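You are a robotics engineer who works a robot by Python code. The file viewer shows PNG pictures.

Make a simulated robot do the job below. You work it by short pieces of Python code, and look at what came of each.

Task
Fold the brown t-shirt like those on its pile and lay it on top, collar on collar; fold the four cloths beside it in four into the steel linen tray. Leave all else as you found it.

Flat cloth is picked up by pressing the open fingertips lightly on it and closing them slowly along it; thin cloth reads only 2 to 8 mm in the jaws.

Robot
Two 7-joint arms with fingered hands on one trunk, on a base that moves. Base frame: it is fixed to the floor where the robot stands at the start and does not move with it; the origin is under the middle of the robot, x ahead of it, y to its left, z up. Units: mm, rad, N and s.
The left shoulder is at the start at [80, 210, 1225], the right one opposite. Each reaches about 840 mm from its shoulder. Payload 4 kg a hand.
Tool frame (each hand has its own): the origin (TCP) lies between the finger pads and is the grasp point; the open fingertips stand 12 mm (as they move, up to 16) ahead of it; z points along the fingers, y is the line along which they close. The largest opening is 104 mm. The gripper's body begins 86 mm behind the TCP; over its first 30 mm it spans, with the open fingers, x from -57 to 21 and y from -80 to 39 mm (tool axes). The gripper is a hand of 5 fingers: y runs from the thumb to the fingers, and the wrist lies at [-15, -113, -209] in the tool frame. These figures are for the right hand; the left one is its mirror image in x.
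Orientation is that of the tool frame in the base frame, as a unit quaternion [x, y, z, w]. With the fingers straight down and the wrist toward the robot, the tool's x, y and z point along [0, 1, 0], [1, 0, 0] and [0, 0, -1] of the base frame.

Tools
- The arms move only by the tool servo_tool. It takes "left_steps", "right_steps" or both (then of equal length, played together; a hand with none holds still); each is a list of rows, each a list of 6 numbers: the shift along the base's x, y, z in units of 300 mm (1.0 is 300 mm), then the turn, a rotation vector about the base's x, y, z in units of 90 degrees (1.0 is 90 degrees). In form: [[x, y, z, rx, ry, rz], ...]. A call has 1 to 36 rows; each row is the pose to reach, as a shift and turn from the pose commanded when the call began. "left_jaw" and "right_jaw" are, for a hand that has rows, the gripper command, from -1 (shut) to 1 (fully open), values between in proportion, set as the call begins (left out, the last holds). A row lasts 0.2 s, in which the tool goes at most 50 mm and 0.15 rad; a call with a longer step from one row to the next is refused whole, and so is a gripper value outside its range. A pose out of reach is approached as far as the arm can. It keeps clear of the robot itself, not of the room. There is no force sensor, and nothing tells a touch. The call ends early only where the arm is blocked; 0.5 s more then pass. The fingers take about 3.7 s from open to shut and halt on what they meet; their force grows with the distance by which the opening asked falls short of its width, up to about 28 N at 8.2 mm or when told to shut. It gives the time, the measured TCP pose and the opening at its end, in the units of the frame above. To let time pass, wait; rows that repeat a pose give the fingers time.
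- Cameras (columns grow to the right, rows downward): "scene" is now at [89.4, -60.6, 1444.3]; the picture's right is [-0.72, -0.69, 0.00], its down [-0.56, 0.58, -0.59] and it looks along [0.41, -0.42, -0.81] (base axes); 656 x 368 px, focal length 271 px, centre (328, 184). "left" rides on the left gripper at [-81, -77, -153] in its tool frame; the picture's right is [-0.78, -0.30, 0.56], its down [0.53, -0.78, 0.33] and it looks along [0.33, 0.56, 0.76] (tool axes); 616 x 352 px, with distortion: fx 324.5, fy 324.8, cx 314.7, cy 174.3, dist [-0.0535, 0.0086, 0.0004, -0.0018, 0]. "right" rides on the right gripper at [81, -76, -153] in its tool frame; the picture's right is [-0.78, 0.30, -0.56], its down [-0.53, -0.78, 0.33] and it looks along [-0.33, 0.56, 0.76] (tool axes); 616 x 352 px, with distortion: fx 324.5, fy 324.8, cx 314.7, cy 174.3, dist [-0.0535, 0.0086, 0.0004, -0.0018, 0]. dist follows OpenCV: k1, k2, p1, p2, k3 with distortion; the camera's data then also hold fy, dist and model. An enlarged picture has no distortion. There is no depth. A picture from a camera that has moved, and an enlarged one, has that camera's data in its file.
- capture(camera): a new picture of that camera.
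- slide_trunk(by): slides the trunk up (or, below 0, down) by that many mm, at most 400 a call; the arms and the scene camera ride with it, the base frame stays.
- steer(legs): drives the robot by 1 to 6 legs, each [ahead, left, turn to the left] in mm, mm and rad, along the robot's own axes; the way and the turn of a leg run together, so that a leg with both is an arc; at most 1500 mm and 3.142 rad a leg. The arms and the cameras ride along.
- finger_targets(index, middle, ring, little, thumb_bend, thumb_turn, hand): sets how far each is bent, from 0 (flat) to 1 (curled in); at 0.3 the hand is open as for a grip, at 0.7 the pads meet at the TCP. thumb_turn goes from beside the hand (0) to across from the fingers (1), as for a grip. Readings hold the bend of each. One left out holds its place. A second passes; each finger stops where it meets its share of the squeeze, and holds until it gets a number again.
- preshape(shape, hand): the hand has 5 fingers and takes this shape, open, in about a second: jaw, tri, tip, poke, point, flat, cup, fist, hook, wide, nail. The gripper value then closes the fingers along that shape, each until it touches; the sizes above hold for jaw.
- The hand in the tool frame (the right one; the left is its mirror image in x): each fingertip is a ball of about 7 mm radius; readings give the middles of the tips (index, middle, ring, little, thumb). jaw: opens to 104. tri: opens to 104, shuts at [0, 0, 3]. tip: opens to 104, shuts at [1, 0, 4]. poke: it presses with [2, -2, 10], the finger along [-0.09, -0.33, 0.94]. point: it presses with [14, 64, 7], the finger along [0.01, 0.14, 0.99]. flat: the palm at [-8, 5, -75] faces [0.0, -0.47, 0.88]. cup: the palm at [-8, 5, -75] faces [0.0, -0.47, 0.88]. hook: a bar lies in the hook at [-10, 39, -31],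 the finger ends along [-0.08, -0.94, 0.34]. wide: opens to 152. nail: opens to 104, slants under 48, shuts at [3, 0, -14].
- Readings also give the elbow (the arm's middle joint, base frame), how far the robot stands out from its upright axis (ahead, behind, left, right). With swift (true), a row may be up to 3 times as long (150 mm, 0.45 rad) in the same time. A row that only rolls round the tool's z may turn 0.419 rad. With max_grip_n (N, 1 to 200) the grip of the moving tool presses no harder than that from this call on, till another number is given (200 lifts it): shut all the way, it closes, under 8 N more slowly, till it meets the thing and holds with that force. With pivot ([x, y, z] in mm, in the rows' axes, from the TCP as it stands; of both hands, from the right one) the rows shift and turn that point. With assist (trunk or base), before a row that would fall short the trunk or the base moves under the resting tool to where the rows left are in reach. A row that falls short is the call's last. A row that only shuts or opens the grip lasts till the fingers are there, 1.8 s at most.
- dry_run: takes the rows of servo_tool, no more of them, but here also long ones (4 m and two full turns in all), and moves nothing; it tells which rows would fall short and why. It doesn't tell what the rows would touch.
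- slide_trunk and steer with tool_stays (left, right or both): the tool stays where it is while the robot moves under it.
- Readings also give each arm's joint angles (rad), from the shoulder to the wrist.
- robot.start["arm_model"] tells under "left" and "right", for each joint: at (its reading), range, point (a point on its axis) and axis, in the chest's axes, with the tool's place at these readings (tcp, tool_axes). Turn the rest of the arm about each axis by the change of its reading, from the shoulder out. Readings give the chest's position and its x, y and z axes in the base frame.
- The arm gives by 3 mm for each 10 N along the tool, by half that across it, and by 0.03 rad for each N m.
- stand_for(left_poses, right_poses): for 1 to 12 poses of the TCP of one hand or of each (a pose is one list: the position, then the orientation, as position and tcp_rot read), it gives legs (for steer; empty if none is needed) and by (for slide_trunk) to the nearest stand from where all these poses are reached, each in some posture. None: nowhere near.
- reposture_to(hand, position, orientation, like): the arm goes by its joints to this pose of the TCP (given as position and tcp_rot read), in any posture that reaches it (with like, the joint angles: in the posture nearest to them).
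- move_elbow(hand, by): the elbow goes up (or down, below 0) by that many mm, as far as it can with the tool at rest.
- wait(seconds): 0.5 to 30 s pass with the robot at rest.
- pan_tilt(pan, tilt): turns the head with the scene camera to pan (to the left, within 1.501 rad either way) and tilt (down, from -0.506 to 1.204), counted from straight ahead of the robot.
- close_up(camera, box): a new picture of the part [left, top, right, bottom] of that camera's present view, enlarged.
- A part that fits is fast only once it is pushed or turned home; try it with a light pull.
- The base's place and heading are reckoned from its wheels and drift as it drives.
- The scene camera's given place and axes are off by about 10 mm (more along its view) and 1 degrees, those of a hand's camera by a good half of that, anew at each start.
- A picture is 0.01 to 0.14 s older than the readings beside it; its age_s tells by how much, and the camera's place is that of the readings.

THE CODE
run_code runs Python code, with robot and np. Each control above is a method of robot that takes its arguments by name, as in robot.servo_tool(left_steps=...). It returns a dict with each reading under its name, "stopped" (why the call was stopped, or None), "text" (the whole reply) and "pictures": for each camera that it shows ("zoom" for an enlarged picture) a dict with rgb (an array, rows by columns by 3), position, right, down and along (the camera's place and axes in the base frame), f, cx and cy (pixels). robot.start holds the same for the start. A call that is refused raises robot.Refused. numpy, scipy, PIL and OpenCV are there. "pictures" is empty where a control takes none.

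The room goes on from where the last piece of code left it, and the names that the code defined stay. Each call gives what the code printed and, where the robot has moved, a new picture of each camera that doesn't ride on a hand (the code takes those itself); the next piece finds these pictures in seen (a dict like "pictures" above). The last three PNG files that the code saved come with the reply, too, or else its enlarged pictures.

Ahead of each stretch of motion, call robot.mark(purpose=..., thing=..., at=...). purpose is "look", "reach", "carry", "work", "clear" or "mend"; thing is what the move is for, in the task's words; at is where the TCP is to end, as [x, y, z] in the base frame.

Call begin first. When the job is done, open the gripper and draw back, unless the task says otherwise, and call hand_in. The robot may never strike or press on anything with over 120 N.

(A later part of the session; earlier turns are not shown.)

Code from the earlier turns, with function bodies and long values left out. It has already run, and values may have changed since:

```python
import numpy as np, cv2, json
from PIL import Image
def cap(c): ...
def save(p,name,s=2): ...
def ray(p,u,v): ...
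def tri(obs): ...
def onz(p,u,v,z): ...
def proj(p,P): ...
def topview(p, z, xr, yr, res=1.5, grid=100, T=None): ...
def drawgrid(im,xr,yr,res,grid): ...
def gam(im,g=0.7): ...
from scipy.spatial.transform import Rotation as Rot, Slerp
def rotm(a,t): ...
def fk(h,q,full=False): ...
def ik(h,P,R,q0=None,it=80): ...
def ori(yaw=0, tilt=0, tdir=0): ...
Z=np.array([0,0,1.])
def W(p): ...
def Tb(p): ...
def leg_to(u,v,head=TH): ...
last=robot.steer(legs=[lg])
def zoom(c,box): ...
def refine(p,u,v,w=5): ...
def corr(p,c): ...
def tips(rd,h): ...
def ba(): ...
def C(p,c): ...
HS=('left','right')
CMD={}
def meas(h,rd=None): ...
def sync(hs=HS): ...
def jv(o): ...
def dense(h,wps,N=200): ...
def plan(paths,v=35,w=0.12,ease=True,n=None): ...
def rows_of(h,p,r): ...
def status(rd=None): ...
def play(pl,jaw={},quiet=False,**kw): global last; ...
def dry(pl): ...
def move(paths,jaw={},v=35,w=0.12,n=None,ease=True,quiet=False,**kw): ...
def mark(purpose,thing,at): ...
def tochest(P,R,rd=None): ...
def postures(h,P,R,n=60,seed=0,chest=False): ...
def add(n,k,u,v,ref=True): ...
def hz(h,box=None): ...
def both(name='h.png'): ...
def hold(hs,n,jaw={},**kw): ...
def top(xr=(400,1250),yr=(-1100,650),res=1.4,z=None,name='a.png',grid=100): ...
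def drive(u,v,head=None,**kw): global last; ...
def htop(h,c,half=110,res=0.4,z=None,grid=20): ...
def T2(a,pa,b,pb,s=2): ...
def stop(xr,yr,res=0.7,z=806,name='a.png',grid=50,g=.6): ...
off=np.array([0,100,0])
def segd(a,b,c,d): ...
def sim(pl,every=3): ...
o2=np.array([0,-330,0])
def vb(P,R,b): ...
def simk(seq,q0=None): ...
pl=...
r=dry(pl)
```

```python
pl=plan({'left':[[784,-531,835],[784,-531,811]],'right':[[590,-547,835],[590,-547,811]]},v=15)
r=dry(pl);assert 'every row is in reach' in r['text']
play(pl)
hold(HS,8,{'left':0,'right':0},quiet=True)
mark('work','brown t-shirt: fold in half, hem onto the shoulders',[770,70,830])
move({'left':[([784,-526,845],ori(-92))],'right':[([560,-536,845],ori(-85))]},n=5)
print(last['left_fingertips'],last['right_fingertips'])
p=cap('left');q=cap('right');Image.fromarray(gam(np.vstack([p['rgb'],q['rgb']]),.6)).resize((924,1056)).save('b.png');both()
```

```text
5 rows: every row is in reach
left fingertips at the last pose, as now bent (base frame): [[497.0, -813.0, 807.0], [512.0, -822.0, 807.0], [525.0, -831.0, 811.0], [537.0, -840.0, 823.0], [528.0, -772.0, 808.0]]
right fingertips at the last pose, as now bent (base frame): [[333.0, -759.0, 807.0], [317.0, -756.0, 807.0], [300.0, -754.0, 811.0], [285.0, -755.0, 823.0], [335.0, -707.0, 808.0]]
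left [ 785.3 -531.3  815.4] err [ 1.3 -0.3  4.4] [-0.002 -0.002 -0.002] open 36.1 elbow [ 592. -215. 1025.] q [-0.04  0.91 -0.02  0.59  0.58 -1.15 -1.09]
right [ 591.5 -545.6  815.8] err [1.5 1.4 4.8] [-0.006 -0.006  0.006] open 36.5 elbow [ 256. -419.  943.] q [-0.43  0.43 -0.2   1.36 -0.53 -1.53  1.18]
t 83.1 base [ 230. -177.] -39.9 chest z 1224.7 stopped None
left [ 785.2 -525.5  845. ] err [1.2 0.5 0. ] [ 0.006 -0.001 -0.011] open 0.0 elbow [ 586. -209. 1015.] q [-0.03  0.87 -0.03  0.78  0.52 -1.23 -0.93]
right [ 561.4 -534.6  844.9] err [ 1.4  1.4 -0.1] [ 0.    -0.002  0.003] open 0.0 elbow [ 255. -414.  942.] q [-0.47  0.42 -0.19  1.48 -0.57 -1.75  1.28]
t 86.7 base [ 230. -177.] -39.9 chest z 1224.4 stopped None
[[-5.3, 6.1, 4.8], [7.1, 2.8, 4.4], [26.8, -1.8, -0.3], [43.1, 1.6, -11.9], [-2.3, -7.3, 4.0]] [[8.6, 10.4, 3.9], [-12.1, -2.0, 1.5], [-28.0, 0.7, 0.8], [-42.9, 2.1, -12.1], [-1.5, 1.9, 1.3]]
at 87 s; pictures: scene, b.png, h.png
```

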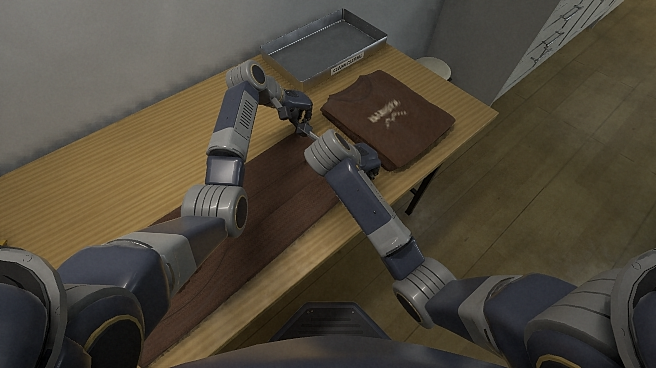

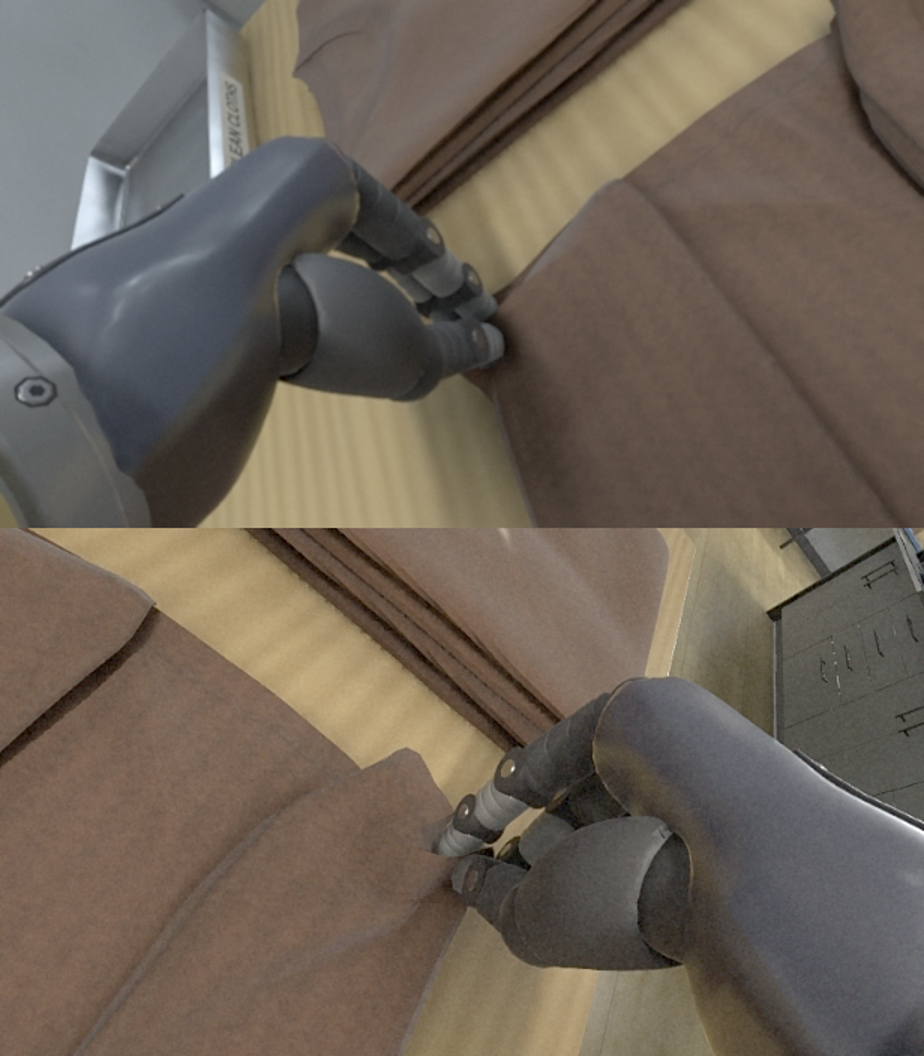

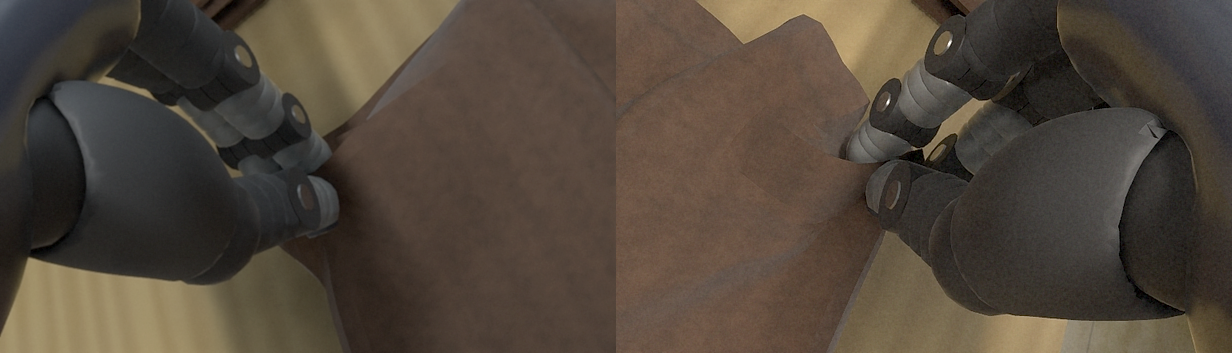

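```python
z=zoom('scene',[250,90,410,220]);z['rgb']=gam(z['rgb'],.55);save(z,'a.png')
z=zoom('left',[230,80,430,330]);z['rgb']=gam(z['rgb'],.55);save(z,'l.png',1.5)
z=zoom('right',[180,110,400,350]);z['rgb']=gam(z['rgb'],.55);save(z,'r.png',1.5)
```

```text
at 87 s; pictures: a.png, l.png, r.png
```

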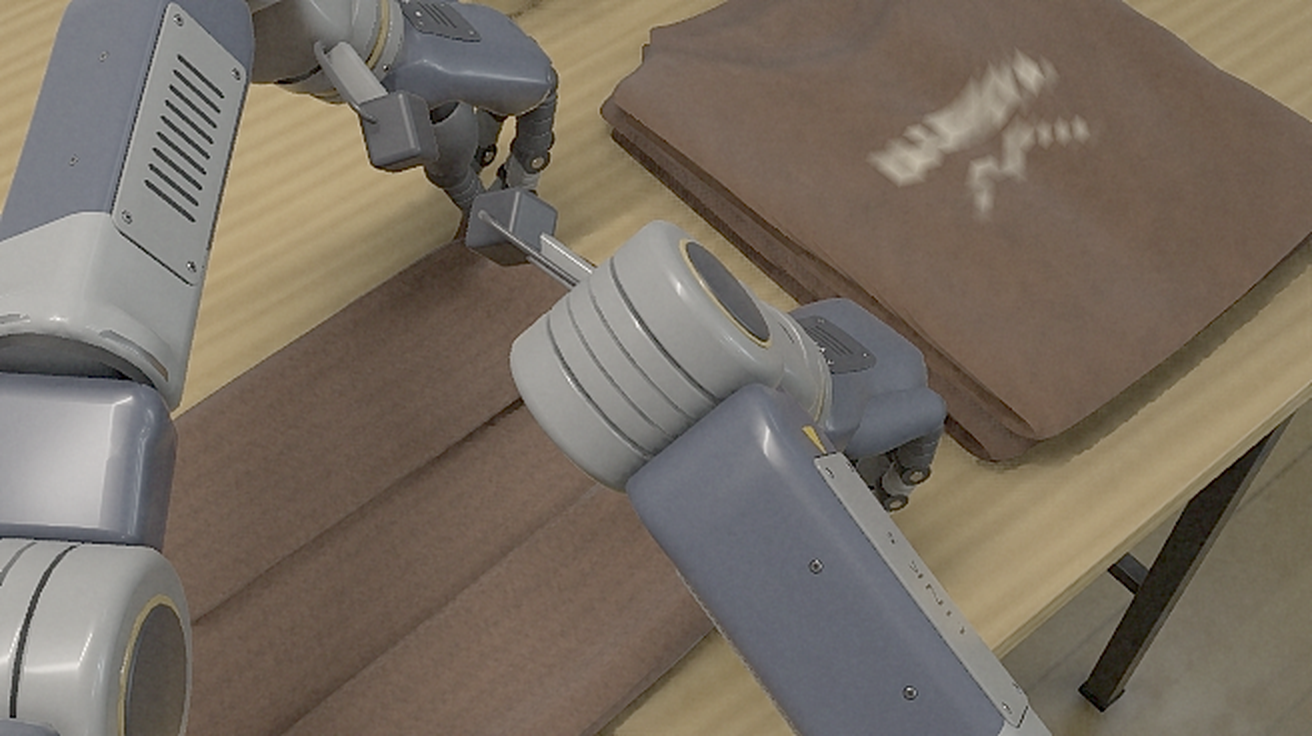

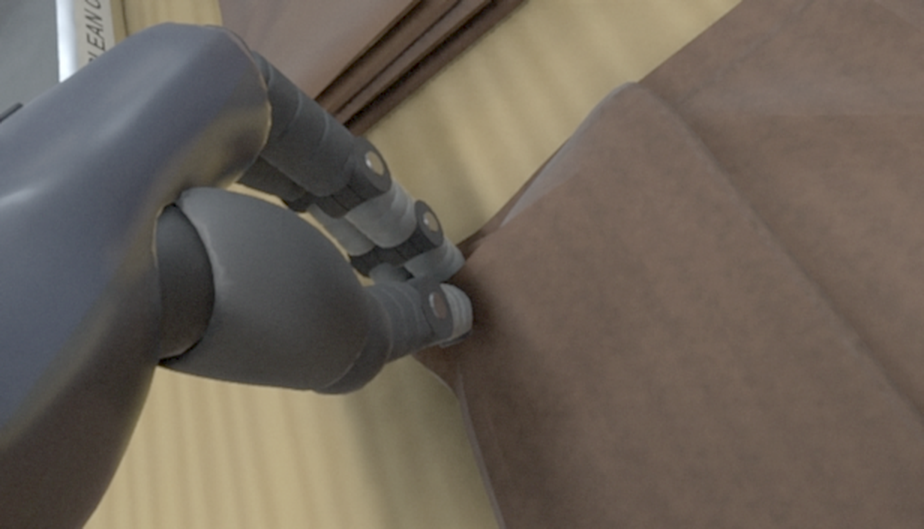

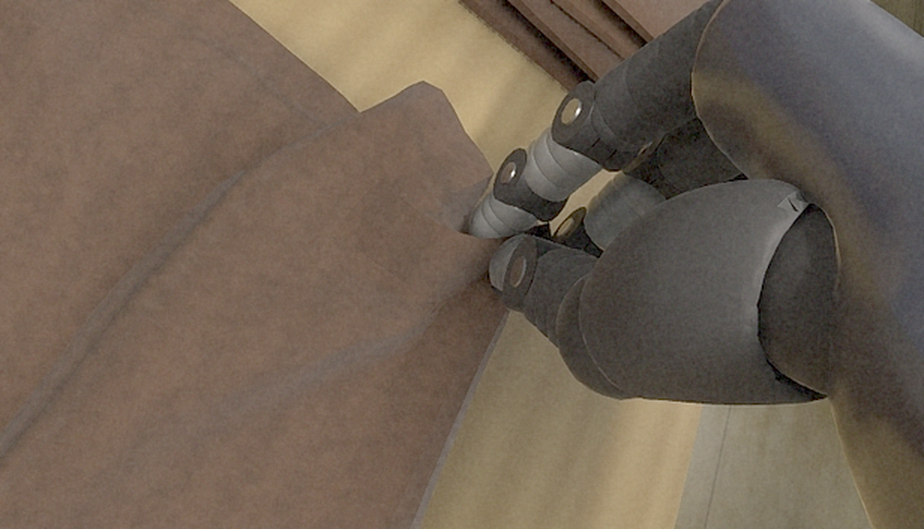

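```python
pl=plan({'left':[([783,-505,910],ori(-92)),([780,-462,965],ori(-92))],'right':[([548,-510,910],ori(-84)),([543,-464,965],ori(-84))]},v=30)
r=dry(pl);assert 'every row is in reach' in r['text']
play(pl)
both('b.png')
drive(228,275,-40)
both();Zs=stop((420,900),(-400,220))
```

```text
6 rows: every row is in reach
left fingertips at the last pose, as now bent (base frame): [[531.0, -732.0, 960.0], [544.0, -735.0, 961.0], [563.0, -740.0, 965.0], [576.0, -750.0, 977.0], [540.0, -722.0, 961.0]]
right fingertips at the last pose, as now bent (base frame): [[324.0, -650.0, 960.0], [309.0, -633.0, 964.0], [293.0, -630.0, 964.0], [278.0, -628.0, 977.0], [319.0, -640.0, 965.0]]
left [ 780.5 -461.3  965.4] err [0.5 0.7 0.4] [ 0.006 -0.001 -0.011] open 0.0 elbow [ 598. -193. 1015.] q [ 0.06  0.87 -0.02  1.21  0.53 -1.66 -0.8 ]
right [ 544.4 -461.8  964.2] err [ 1.4  2.2 -0.8] [ 0.001  0.002 -0.   ] open 0.0 elbow [ 299. -328.  967.] q [-1.05  0.61  0.33  1.7  -0.96 -2.02  0.99]
t 89.1 base [ 230. -177.] -39.9 chest z 1224.2 stopped None
left [783.6  -5.1 965.4] err [0.5 0.7 0.4] [ 0.006 -0.001 -0.011] open 0.0 elbow [ 599.  261. 1015.] q [ 0.06  0.87 -0.02  1.21  0.53 -1.66 -0.8 ]
right [547.3  -7.7 964.3] err [ 1.4  2.2 -0.8] [-0.001  0.002 -0.   ] open 0.0 elbow [301. 123. 967.] q [-1.05  0.61  0.32  1.7  -0.96 -2.02  0.99]
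t 92.5 base [225. 278.] -39.5 chest z 1224.2 stopped None
at 93 s; pictures: scene, b.png, h.png, a.png
```

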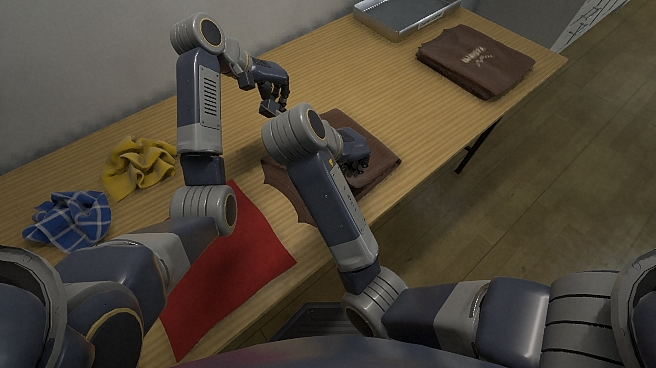

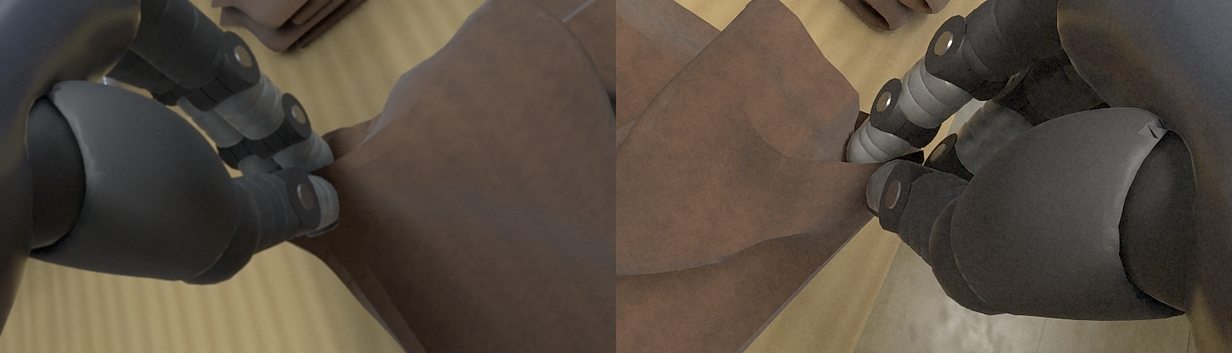

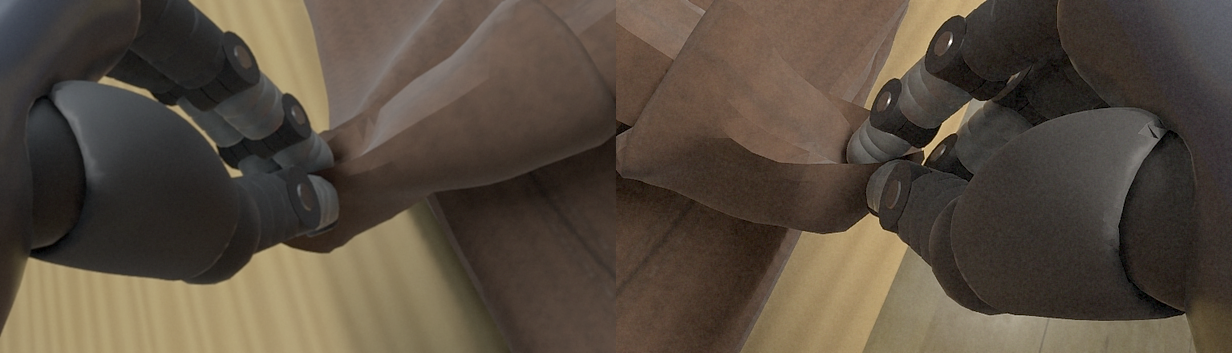

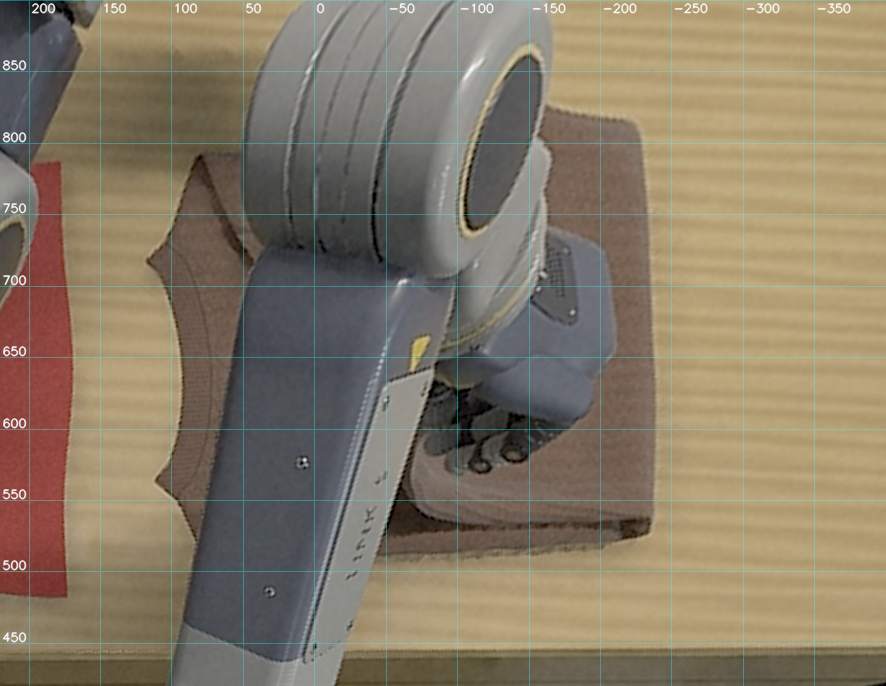

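```python
for tl in (30,20,10,0):
    pl=plan({'left':[([775,35,905],ori(-92,tl*.6,-92)),([768,60,838],ori(-92,tl,-92))],'right':[([536,35,905],ori(-84,tl*.3,-84)),([526,60,838],ori(-84,tl,-84))]},v=25)
    r=dry(pl)
    if 'every row is in reach' in r['text']: break
print(tl)
```

```text
7 rows: every row is in reach
left fingertips at the last pose, as now bent (base frame): [[722.0, -249.0, 837.0], [735.0, -252.0, 836.0], [756.0, -256.0, 838.0], [771.0, -259.0, 850.0], [730.0, -241.0, 832.0]]
right fingertips at the last pose, as now bent (base frame): [[512.0, -162.0, 838.0], [498.0, -145.0, 835.0], [482.0, -141.0, 836.0], [469.0, -133.0, 849.0], [507.0, -151.0, 838.0]]
30
at 93 s; pictures: scene
```

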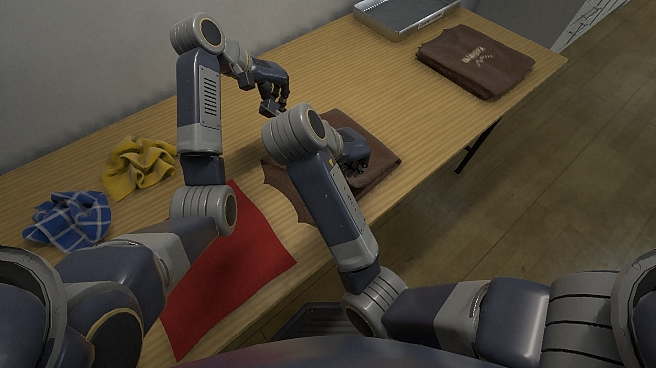

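```python
play(pl)
p=cap('left');q=cap('right');Image.fromarray(gam(np.vstack([p['rgb'],q['rgb']]),.6)).resize((924,1056)).save('b.png')
Zs=stop((420,900),(-400,220))
z=zoom('scene',[240,100,420,230]);z['rgb']=gam(z['rgb'],.55);save(z,'c.png',1.5)
```

```text
left [768.5  60.5 838. ] err [0.5 0.5 0. ] [ 0.006 -0.002 -0.005] open 0.0 elbow [500. 342. 938.] q [ 0.2   0.36  0.22  1.24  1.07 -1.36 -1.46]
right [526.9  61.7 837.2] err [ 0.9  1.7 -0.8] [-0.001 -0.005  0.001] open 0.0 elbow [220. 128. 938.] q [-1.43  0.37  0.29  1.23 -1.25 -1.91  1.71]
t 94.4 base [225. 278.] -39.5 chest z 1224.7 stopped None
at 95 s; pictures: scene, b.png, a.png, c.png
```

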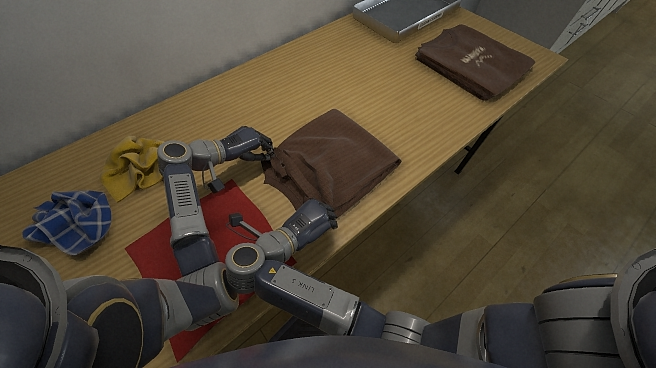

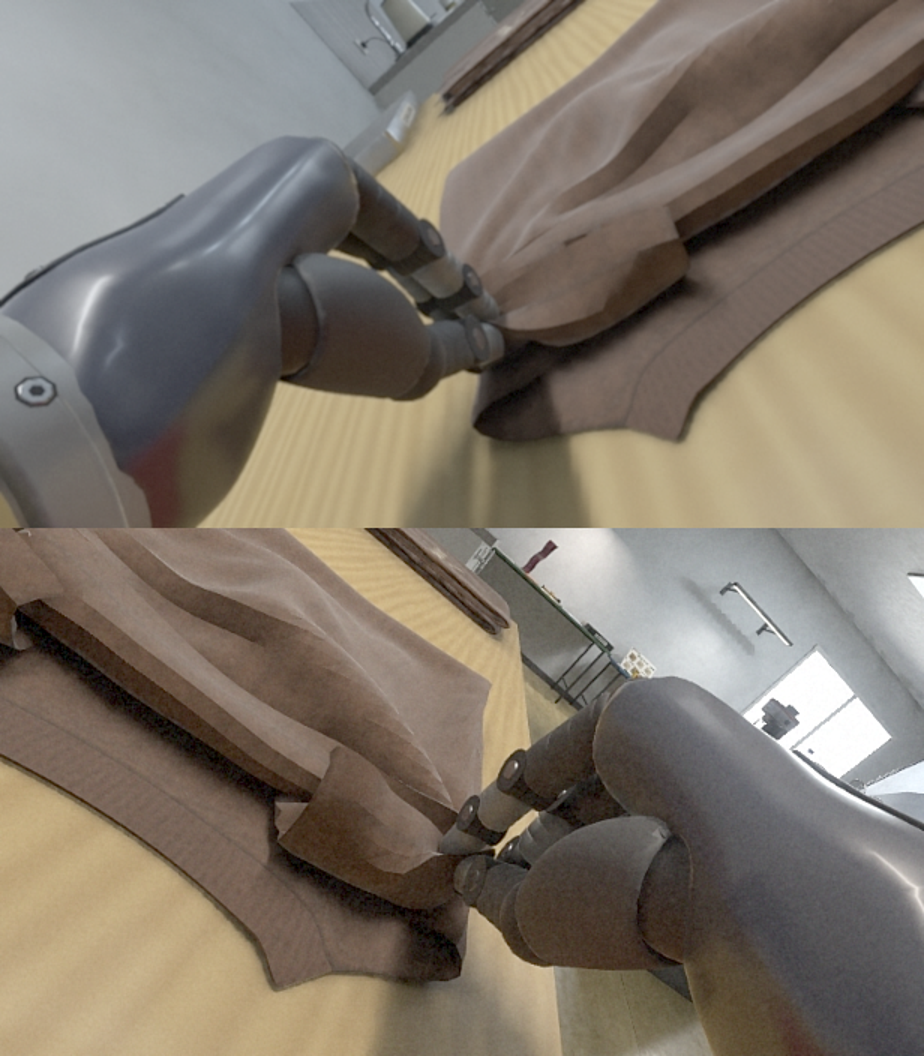

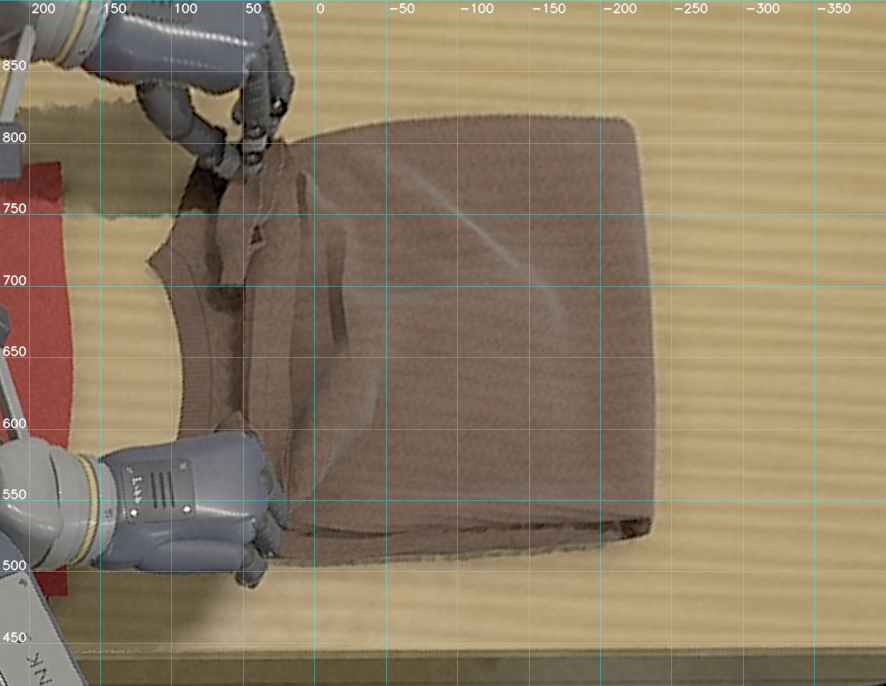

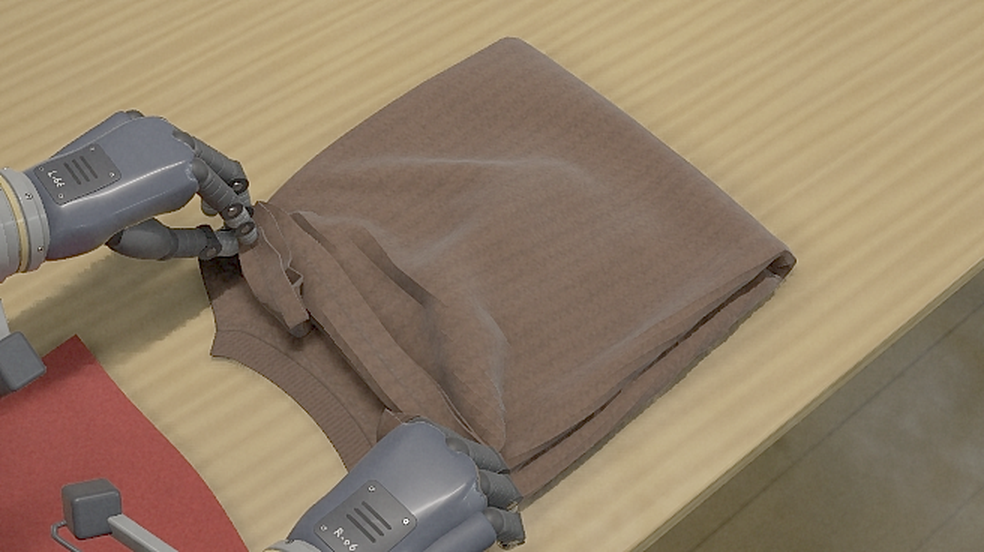

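```python
move({'left':[[775,66,838]],'right':[[520,66,838]]},n=2,quiet=True)
mark('clear','brown t-shirt',[775,70,900])
move({'left':[[775,72,839],[775,80,843],([775,70,895],ori(-92,15,-92))],'right':[[520,72,839],[520,80,843],([526,70,895],ori(-84,12,-84))]},n=9,ease=False,jaw={'left':50,'right':50})
p=cap('left');q=cap('right');Image.fromarray(gam(np.vstack([p['rgb'],q['rgb']]),.6)).resize((924,1056)).save('b.png')
Zs=stop((420,900),(-400,220))
z=zoom('scene',[240,100,420,230]);z['rgb']=gam(z['rgb'],.55);save(z,'c.png',1.5)
```

```text
left [775.2  70.9 894.9] err [ 0.2  0.9 -0.1] [ 0.003 -0.003 -0.011] open 49.0 elbow [543. 347. 951.] q [ 0.35  0.5  -0.08  1.42  0.86 -1.5  -1.08]
right [527.5  71.5 894.6] err [ 1.5  1.5 -0.4] [ 0.001 -0.     0.004] open 50.1 elbow [238. 139. 945.] q [-1.39  0.44  0.34  1.55 -1.09 -1.98  1.4 ]
t 98.2 base [225. 278.] -39.5 chest z 1224.3 stopped None
at 98 s; pictures: scene, b.png, a.png, c.png
```

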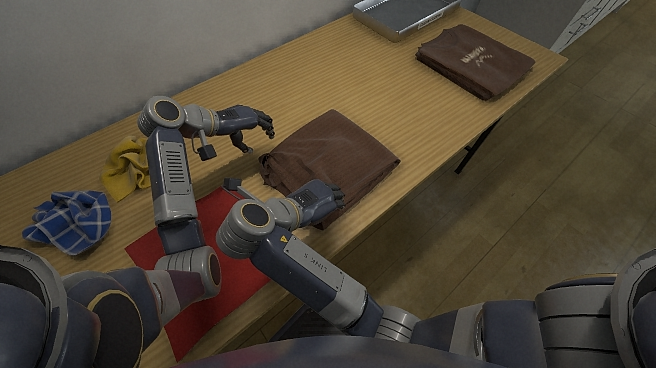

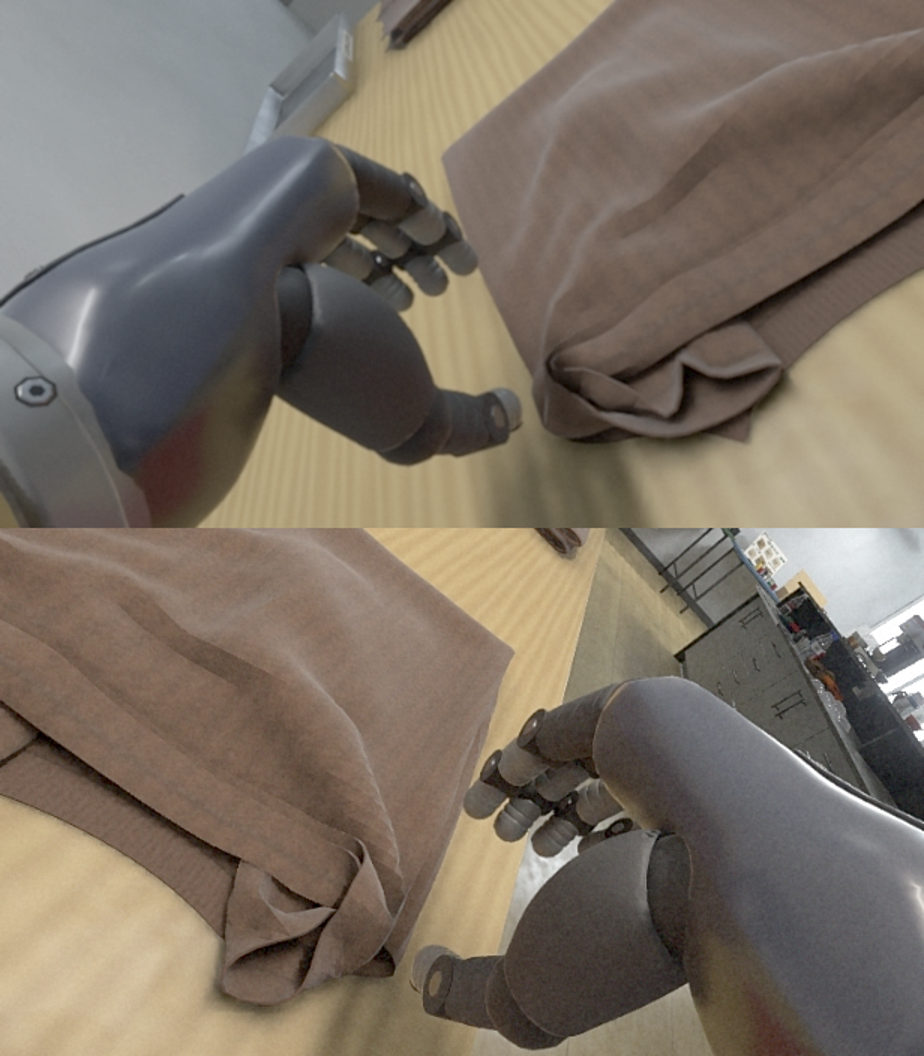

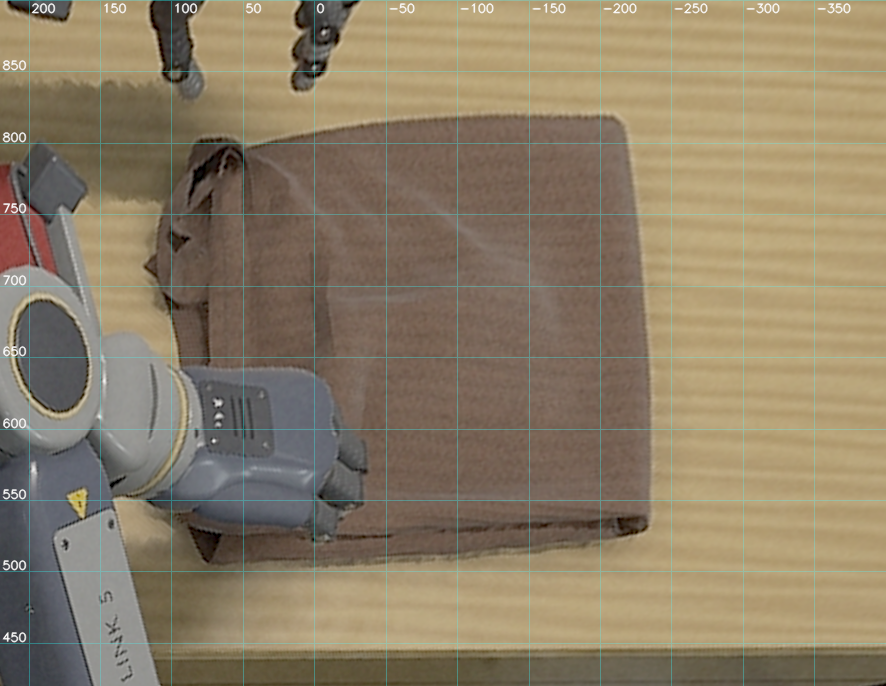

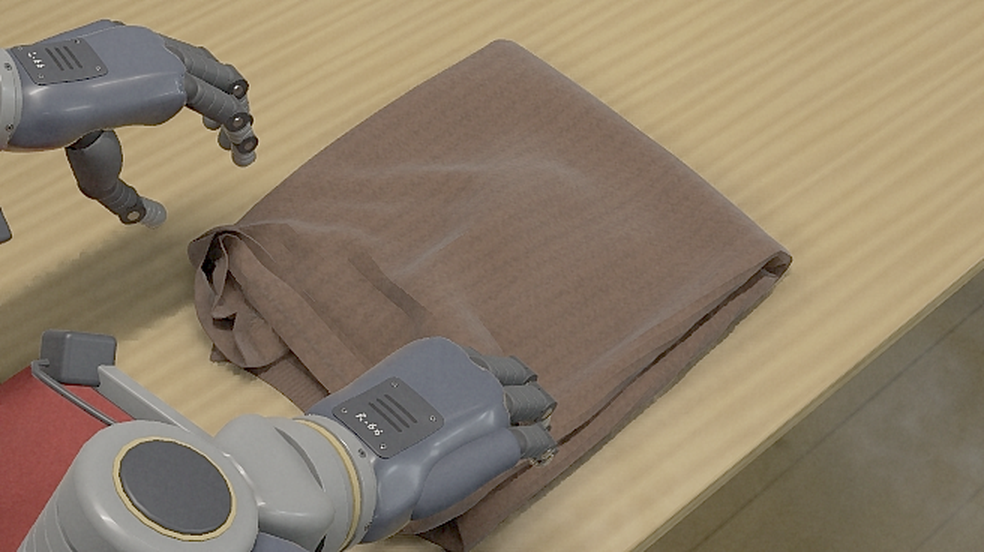

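```python
mark('reach','folded brown t-shirt, at its fold',[665,-208,816])
drive(232,165,-40)
GL=ori(-90,-8,-90);GR=ori(-86,-8,-86)
pl=plan({'left':[([777,-130,895],ori(-90)),([777,-200,870],GL)],'right':[([545,-135,895],ori(-86)),([553,-208,870],GR)]},v=36)
r=dry(pl);assert 'every row is in reach' in r['text']
play(pl,jaw={'left':52,'right':52})
Image.fromarray(np.hstack([htop('left',(760,-215),z=812),htop('right',(570,-215),z=812)])).save('h.png')
Zs=stop((420,900),(-400,220),z=812)
```

```text
left [779.2 -48.  895.4] err [ 0.2  0.9 -0.1] [ 0.001 -0.004 -0.011] open 49.0 elbow [550. 231. 951.] q [ 0.35  0.5  -0.08  1.42  0.86 -1.5  -1.08]
right [531.4 -43.9 894.5] err [ 1.5  1.5 -0.4] [-0.001 -0.     0.004] open 50.1 elbow [242.  27. 945.] q [-1.39  0.44  0.34  1.55 -1.09 -1.98  1.41]
t 100.0 base [232. 167.] -40.3 chest z 1224.3 stopped None
6 rows: every row is in reach
left fingertips at the last pose, as now bent (base frame): [[620.0, -513.0, 861.0], [635.0, -520.0, 861.0], [651.0, -528.0, 865.0], [663.0, -538.0, 877.0], [651.0, -457.0, 871.0]]
right fingertips at the last pose, as now bent (base frame): [[425.0, -439.0, 861.0], [409.0, -433.0, 861.0], [392.0, -429.0, 865.0], [378.0, -428.0, 877.0], [440.0, -376.0, 871.0]]
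left [ 777.4 -199.5  868.6] err [ 0.4  0.5 -1.4] [ 0.005  0.002 -0.013] open 51.0 elbow [ 612.  120. 1039.] q [-0.03  0.97 -0.26  0.74  0.53 -1.3  -0.7 ]
right [ 554.7 -206.9  869.5] err [ 1.7  1.1 -0.5] [-0.003 -0.002  0.005] open 51.7 elbow [289.  -8. 955.] q [-0.92  0.52  0.58  1.56 -0.75 -1.7   0.95]
t 102.3 base [232. 167.] -40.3 chest z 1224.3 stopped None
at 102 s; pictures: scene, h.png, a.png
```

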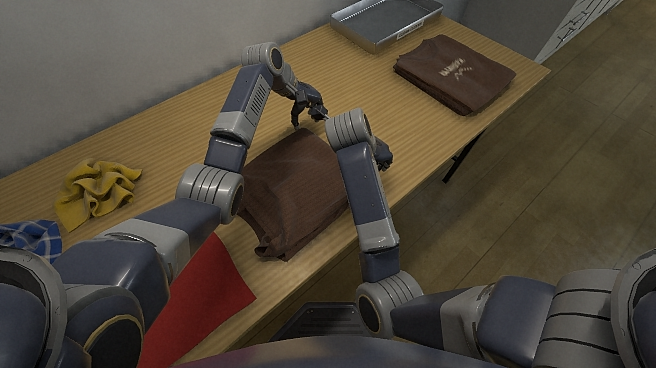

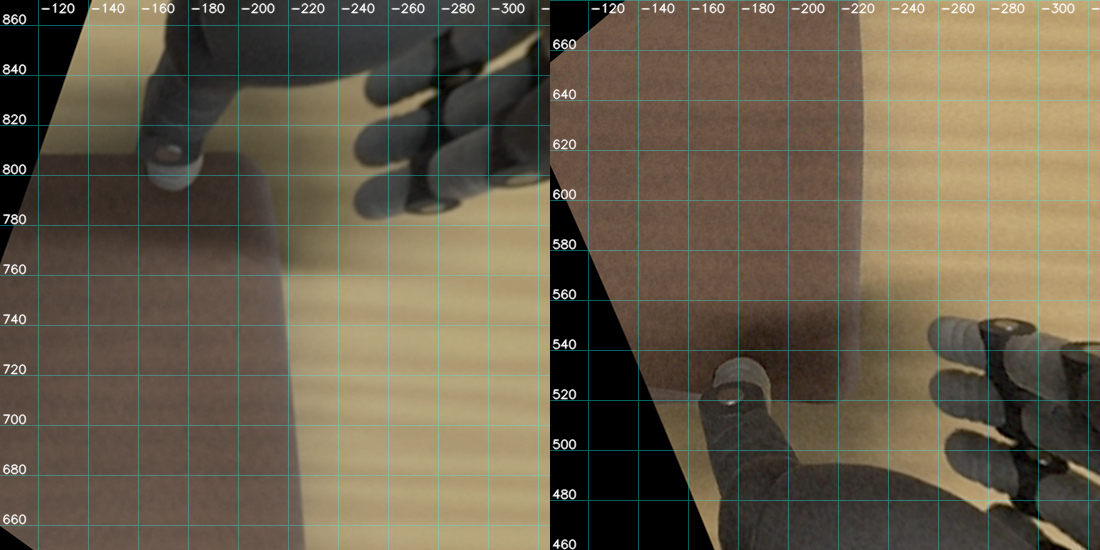

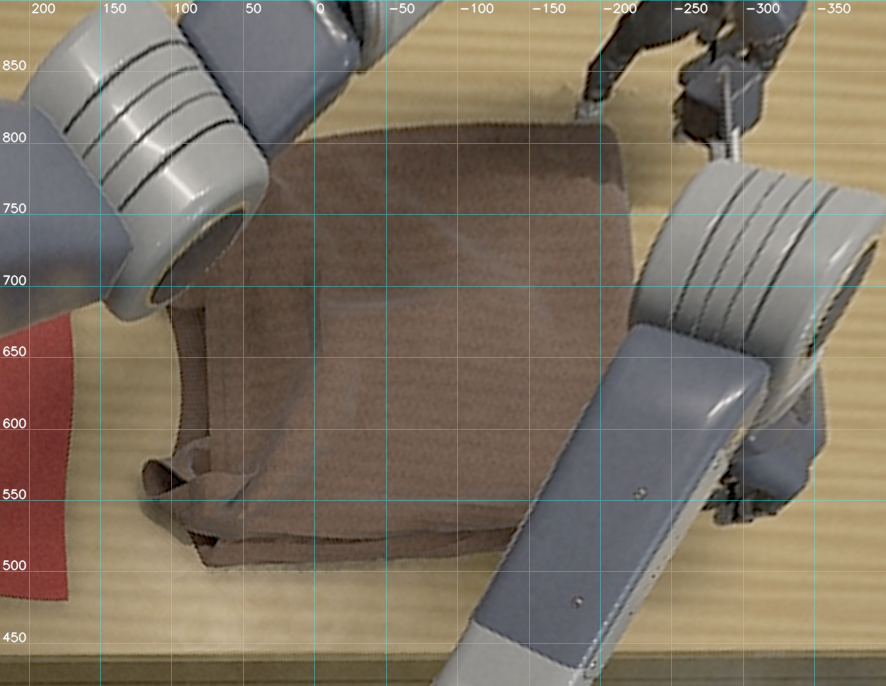

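```python
move({'left':[[777,-194,840],[777,-194,813]],'right':[[549,-208,840],[549,-208,813]]},v=15)
both('b.png')
hold(HS,11,{'left':0,'right':0})
print(last['left_fingertips'],last['right_fingertips'])
mark('carry','folded brown t-shirt',[515,-778,850])
move({'left':[[777,-186,860]],'right':[[549,-200,860]]},n=4)
print(last['left_fingertips'],last['right_fingertips'])
p=cap('left');q=cap('right');Image.fromarray(gam(np.vstack([p['rgb'],q['rgb']]),.6)).resize((924,1056)).save('h.png')
z=zoom('scene',[220,95,420,270]);z['rgb']=gam(z['rgb'],.55);save(z,'c.png',1.5)
```

```text
left [ 777.4 -194.5  816.5] err [ 0.4 -0.5  3.5] [-0.002 -0.002 -0.01 ] open 51.2 elbow [ 605.  124. 1028.] q [-0.04  0.92 -0.25  0.64  0.55 -1.16 -0.78]
right [ 550.2 -207.6  816.3] err [1.2 0.4 3.3] [-0.013 -0.006  0.005] open 51.8 elbow [264. -12. 944.] q [-0.94  0.42  0.6   1.48 -0.7  -1.57  1.06]
t 103.8 base [232. 167.] -40.3 chest z 1224.7 stopped None
left [ 778.  -193.8  816.3] err [1.  0.2 3.3] [ 0.008 -0.002 -0.011] open 0.0 elbow [ 605.  123. 1029.] q [-0.04  0.93 -0.25  0.63  0.54 -1.17 -0.77]
right [ 550.4 -207.2  814.5] err [1.4 0.8 1.5] [-0.003 -0.004  0.005] open 10.9 elbow [265. -12. 944.] q [-0.93  0.42  0.6   1.47 -0.69 -1.57  1.05]
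t 106.9 base [232. 167.] -40.3 chest z 1224.4 stopped None
[[-5.8, -0.7, 3.8], [9.3, -0.5, 4.1], [28.2, 0.1, 0.6], [43.6, 1.5, -11.7], [-0.3, -21.1, 3.1]] [[5.7, 5.6, 3.8], [-11.4, 0.6, 4.7], [-28.6, 0.4, -0.5], [-42.1, 1.1, -11.8], [0.4, -33.1, 3.2]]
left [ 778.1 -185.7  859.4] err [ 1.1  0.3 -0.6] [ 0.004 -0.001 -0.013] open 0.0 elbow [ 609.  130. 1027.] q [-0.    0.92 -0.25  0.79  0.53 -1.31 -0.72]
right [ 550.4 -199.2  859.8] err [ 1.4  0.8 -0.2] [-0.001 -0.002  0.005] open 0.0 elbow [280.  -4. 951.] q [-0.96  0.49  0.61  1.57 -0.74 -1.7   0.98]
t 108.2 base [232. 167.] -40.3 chest z 1224.1 stopped None
[[-6.4, 0.0, 3.3], [8.3, 0.4, 4.4], [28.2, 0.1, 0.6], [43.6, 1.5, -11.7], [-0.6, -18.9, 2.5]] [[6.6, -0.9, 3.2], [-13.3, 0.7, 4.1], [-28.6, 0.4, -0.5], [-42.1, 1.1, -11.8], [0.9, -20.4, 2.5]]
at 108 s; pictures: scene, b.png, h.png, c.png
```

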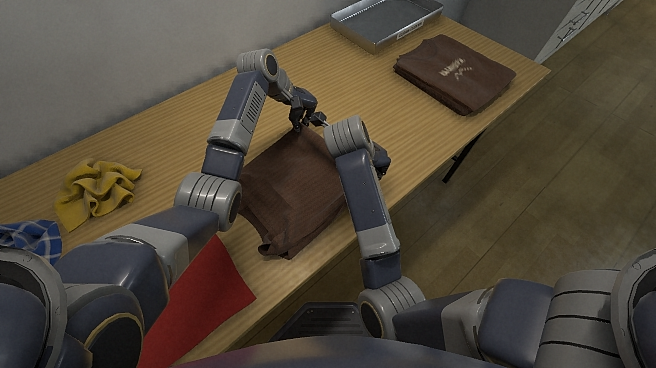

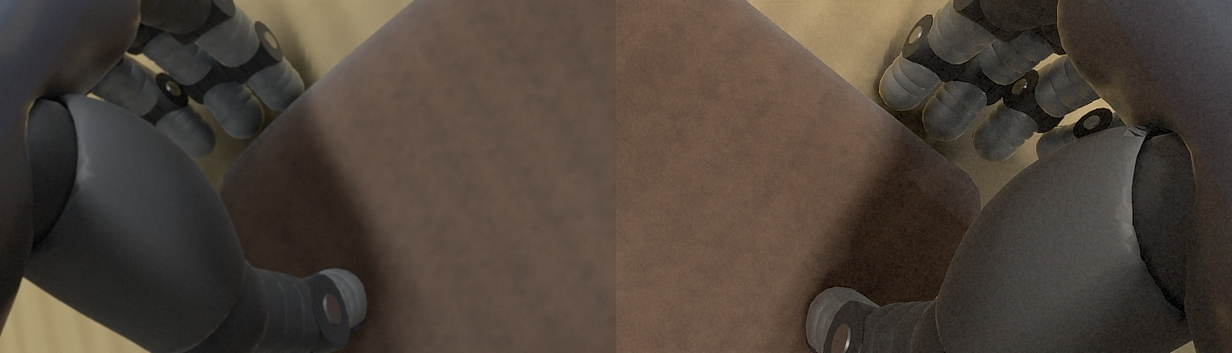

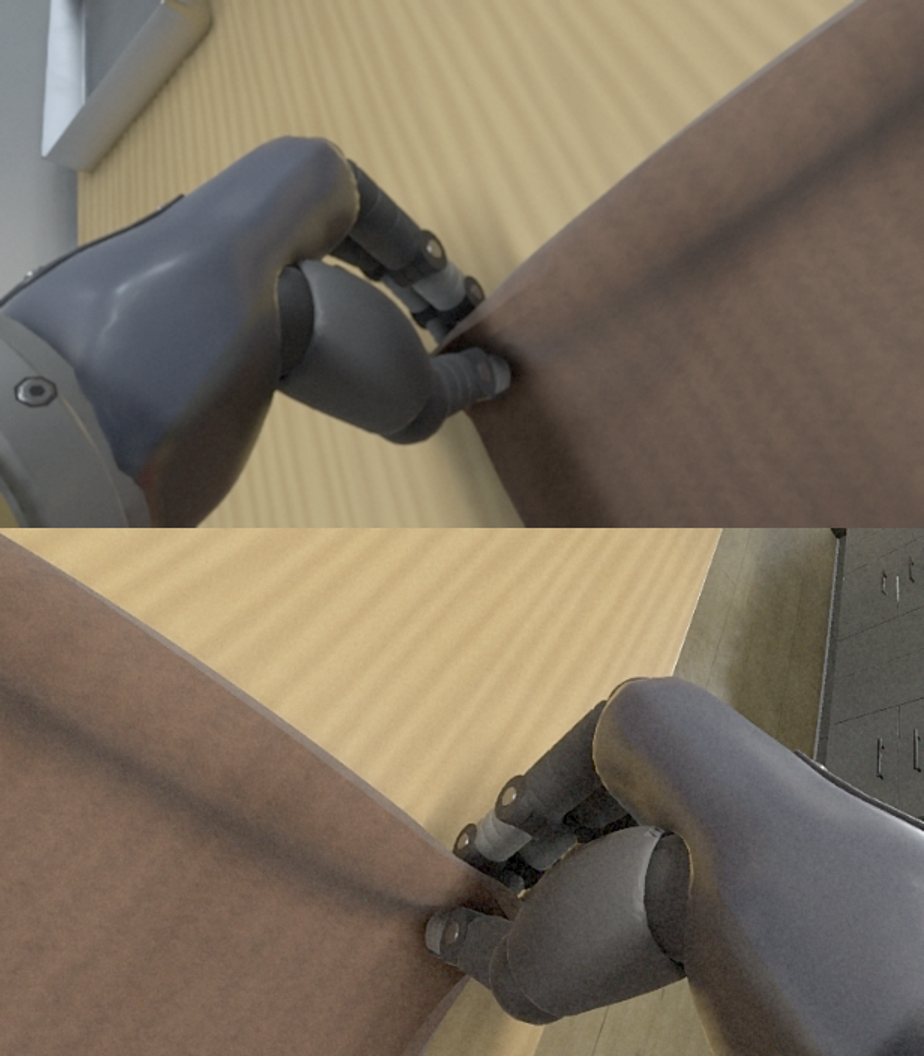

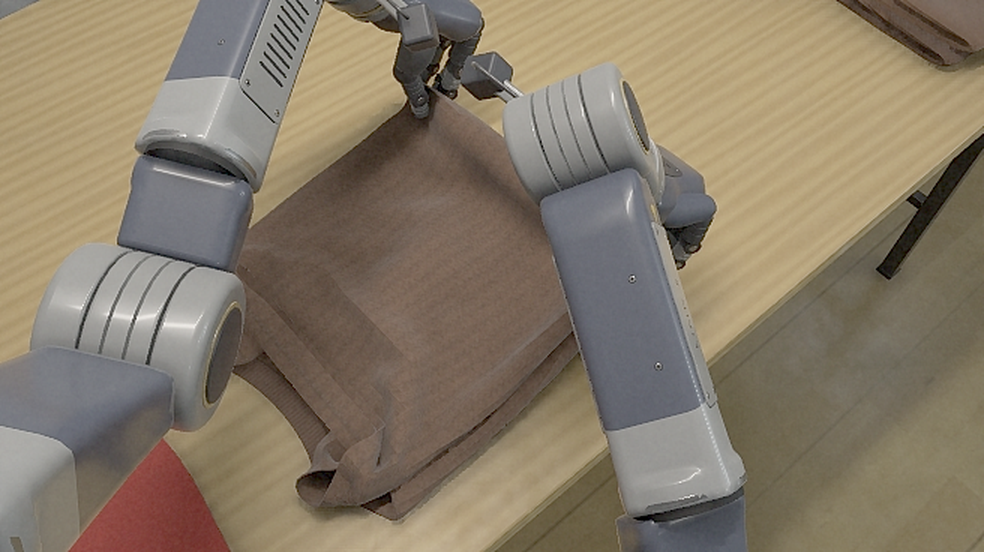

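```python
def trunk(by,**kw):
    global last
    m0={h:meas(h)[0] for h in HS};last=robot.slide_trunk(by=by,**kw);stay=kw.get('tool_stays')
    for h in HS:
        if stay not in (h,'both'): CMD[h]=(CMD[h][0]+meas(h)[0]-m0[h],CMD[h][1])
    status()
pl=plan({'left':[([775,-160,920],ori(-88,-3,-88)),([772,-120,975],ori(-86))],'right':[([547,-174,920],ori(-85,-3,-85)),([544,-134,975],ori(-82))]},v=30)
r=dry(pl);assert 'every row is in reach' in r['text']
play(pl,quiet=True)
trunk(235)
p=cap('left');q=cap('right');Image.fromarray(gam(np.vstack([p['rgb'],q['rgb']]),.6)).resize((924,1056)).save('h.png')
z=zoom('scene',[180,60,460,300]);z['rgb']=gam(z['rgb'],.55);save(z,'c.png',1.5)
```

```text
6 rows: every row is in reach
left fingertips at the last pose, as now bent (base frame): [[659.0, -410.0, 972.0], [673.0, -415.0, 971.0], [691.0, -421.0, 974.0], [704.0, -428.0, 987.0], [670.0, -394.0, 972.0]]
right fingertips at the last pose, as now bent (base frame): [[455.0, -337.0, 972.0], [438.0, -333.0, 971.0], [423.0, -328.0, 975.0], [409.0, -326.0, 987.0], [455.0, -316.0, 972.0]]
left [ 773.  -119.7 1208.3] err [ 1.2  1.4 -0.8] [ 0.004  0.001 -0.014] open 0.0 elbow [ 609.  168. 1241.] q [ 0.15  0.82 -0.2   1.34  0.58 -1.62 -0.6 ]
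right [ 545.4 -133.4 1208.7] err [ 1.2  1.2 -0.4] [ 0.004 -0.001  0.001] open 0.0 elbow [ 305.   37. 1209.] q [-1.18  0.64  0.53  1.75 -1.04 -1.93  0.85]
t 113.6 base [232. 167.] -40.3 chest z 1460.0 stopped None
at 114 s; pictures: scene, h.png, c.png
```

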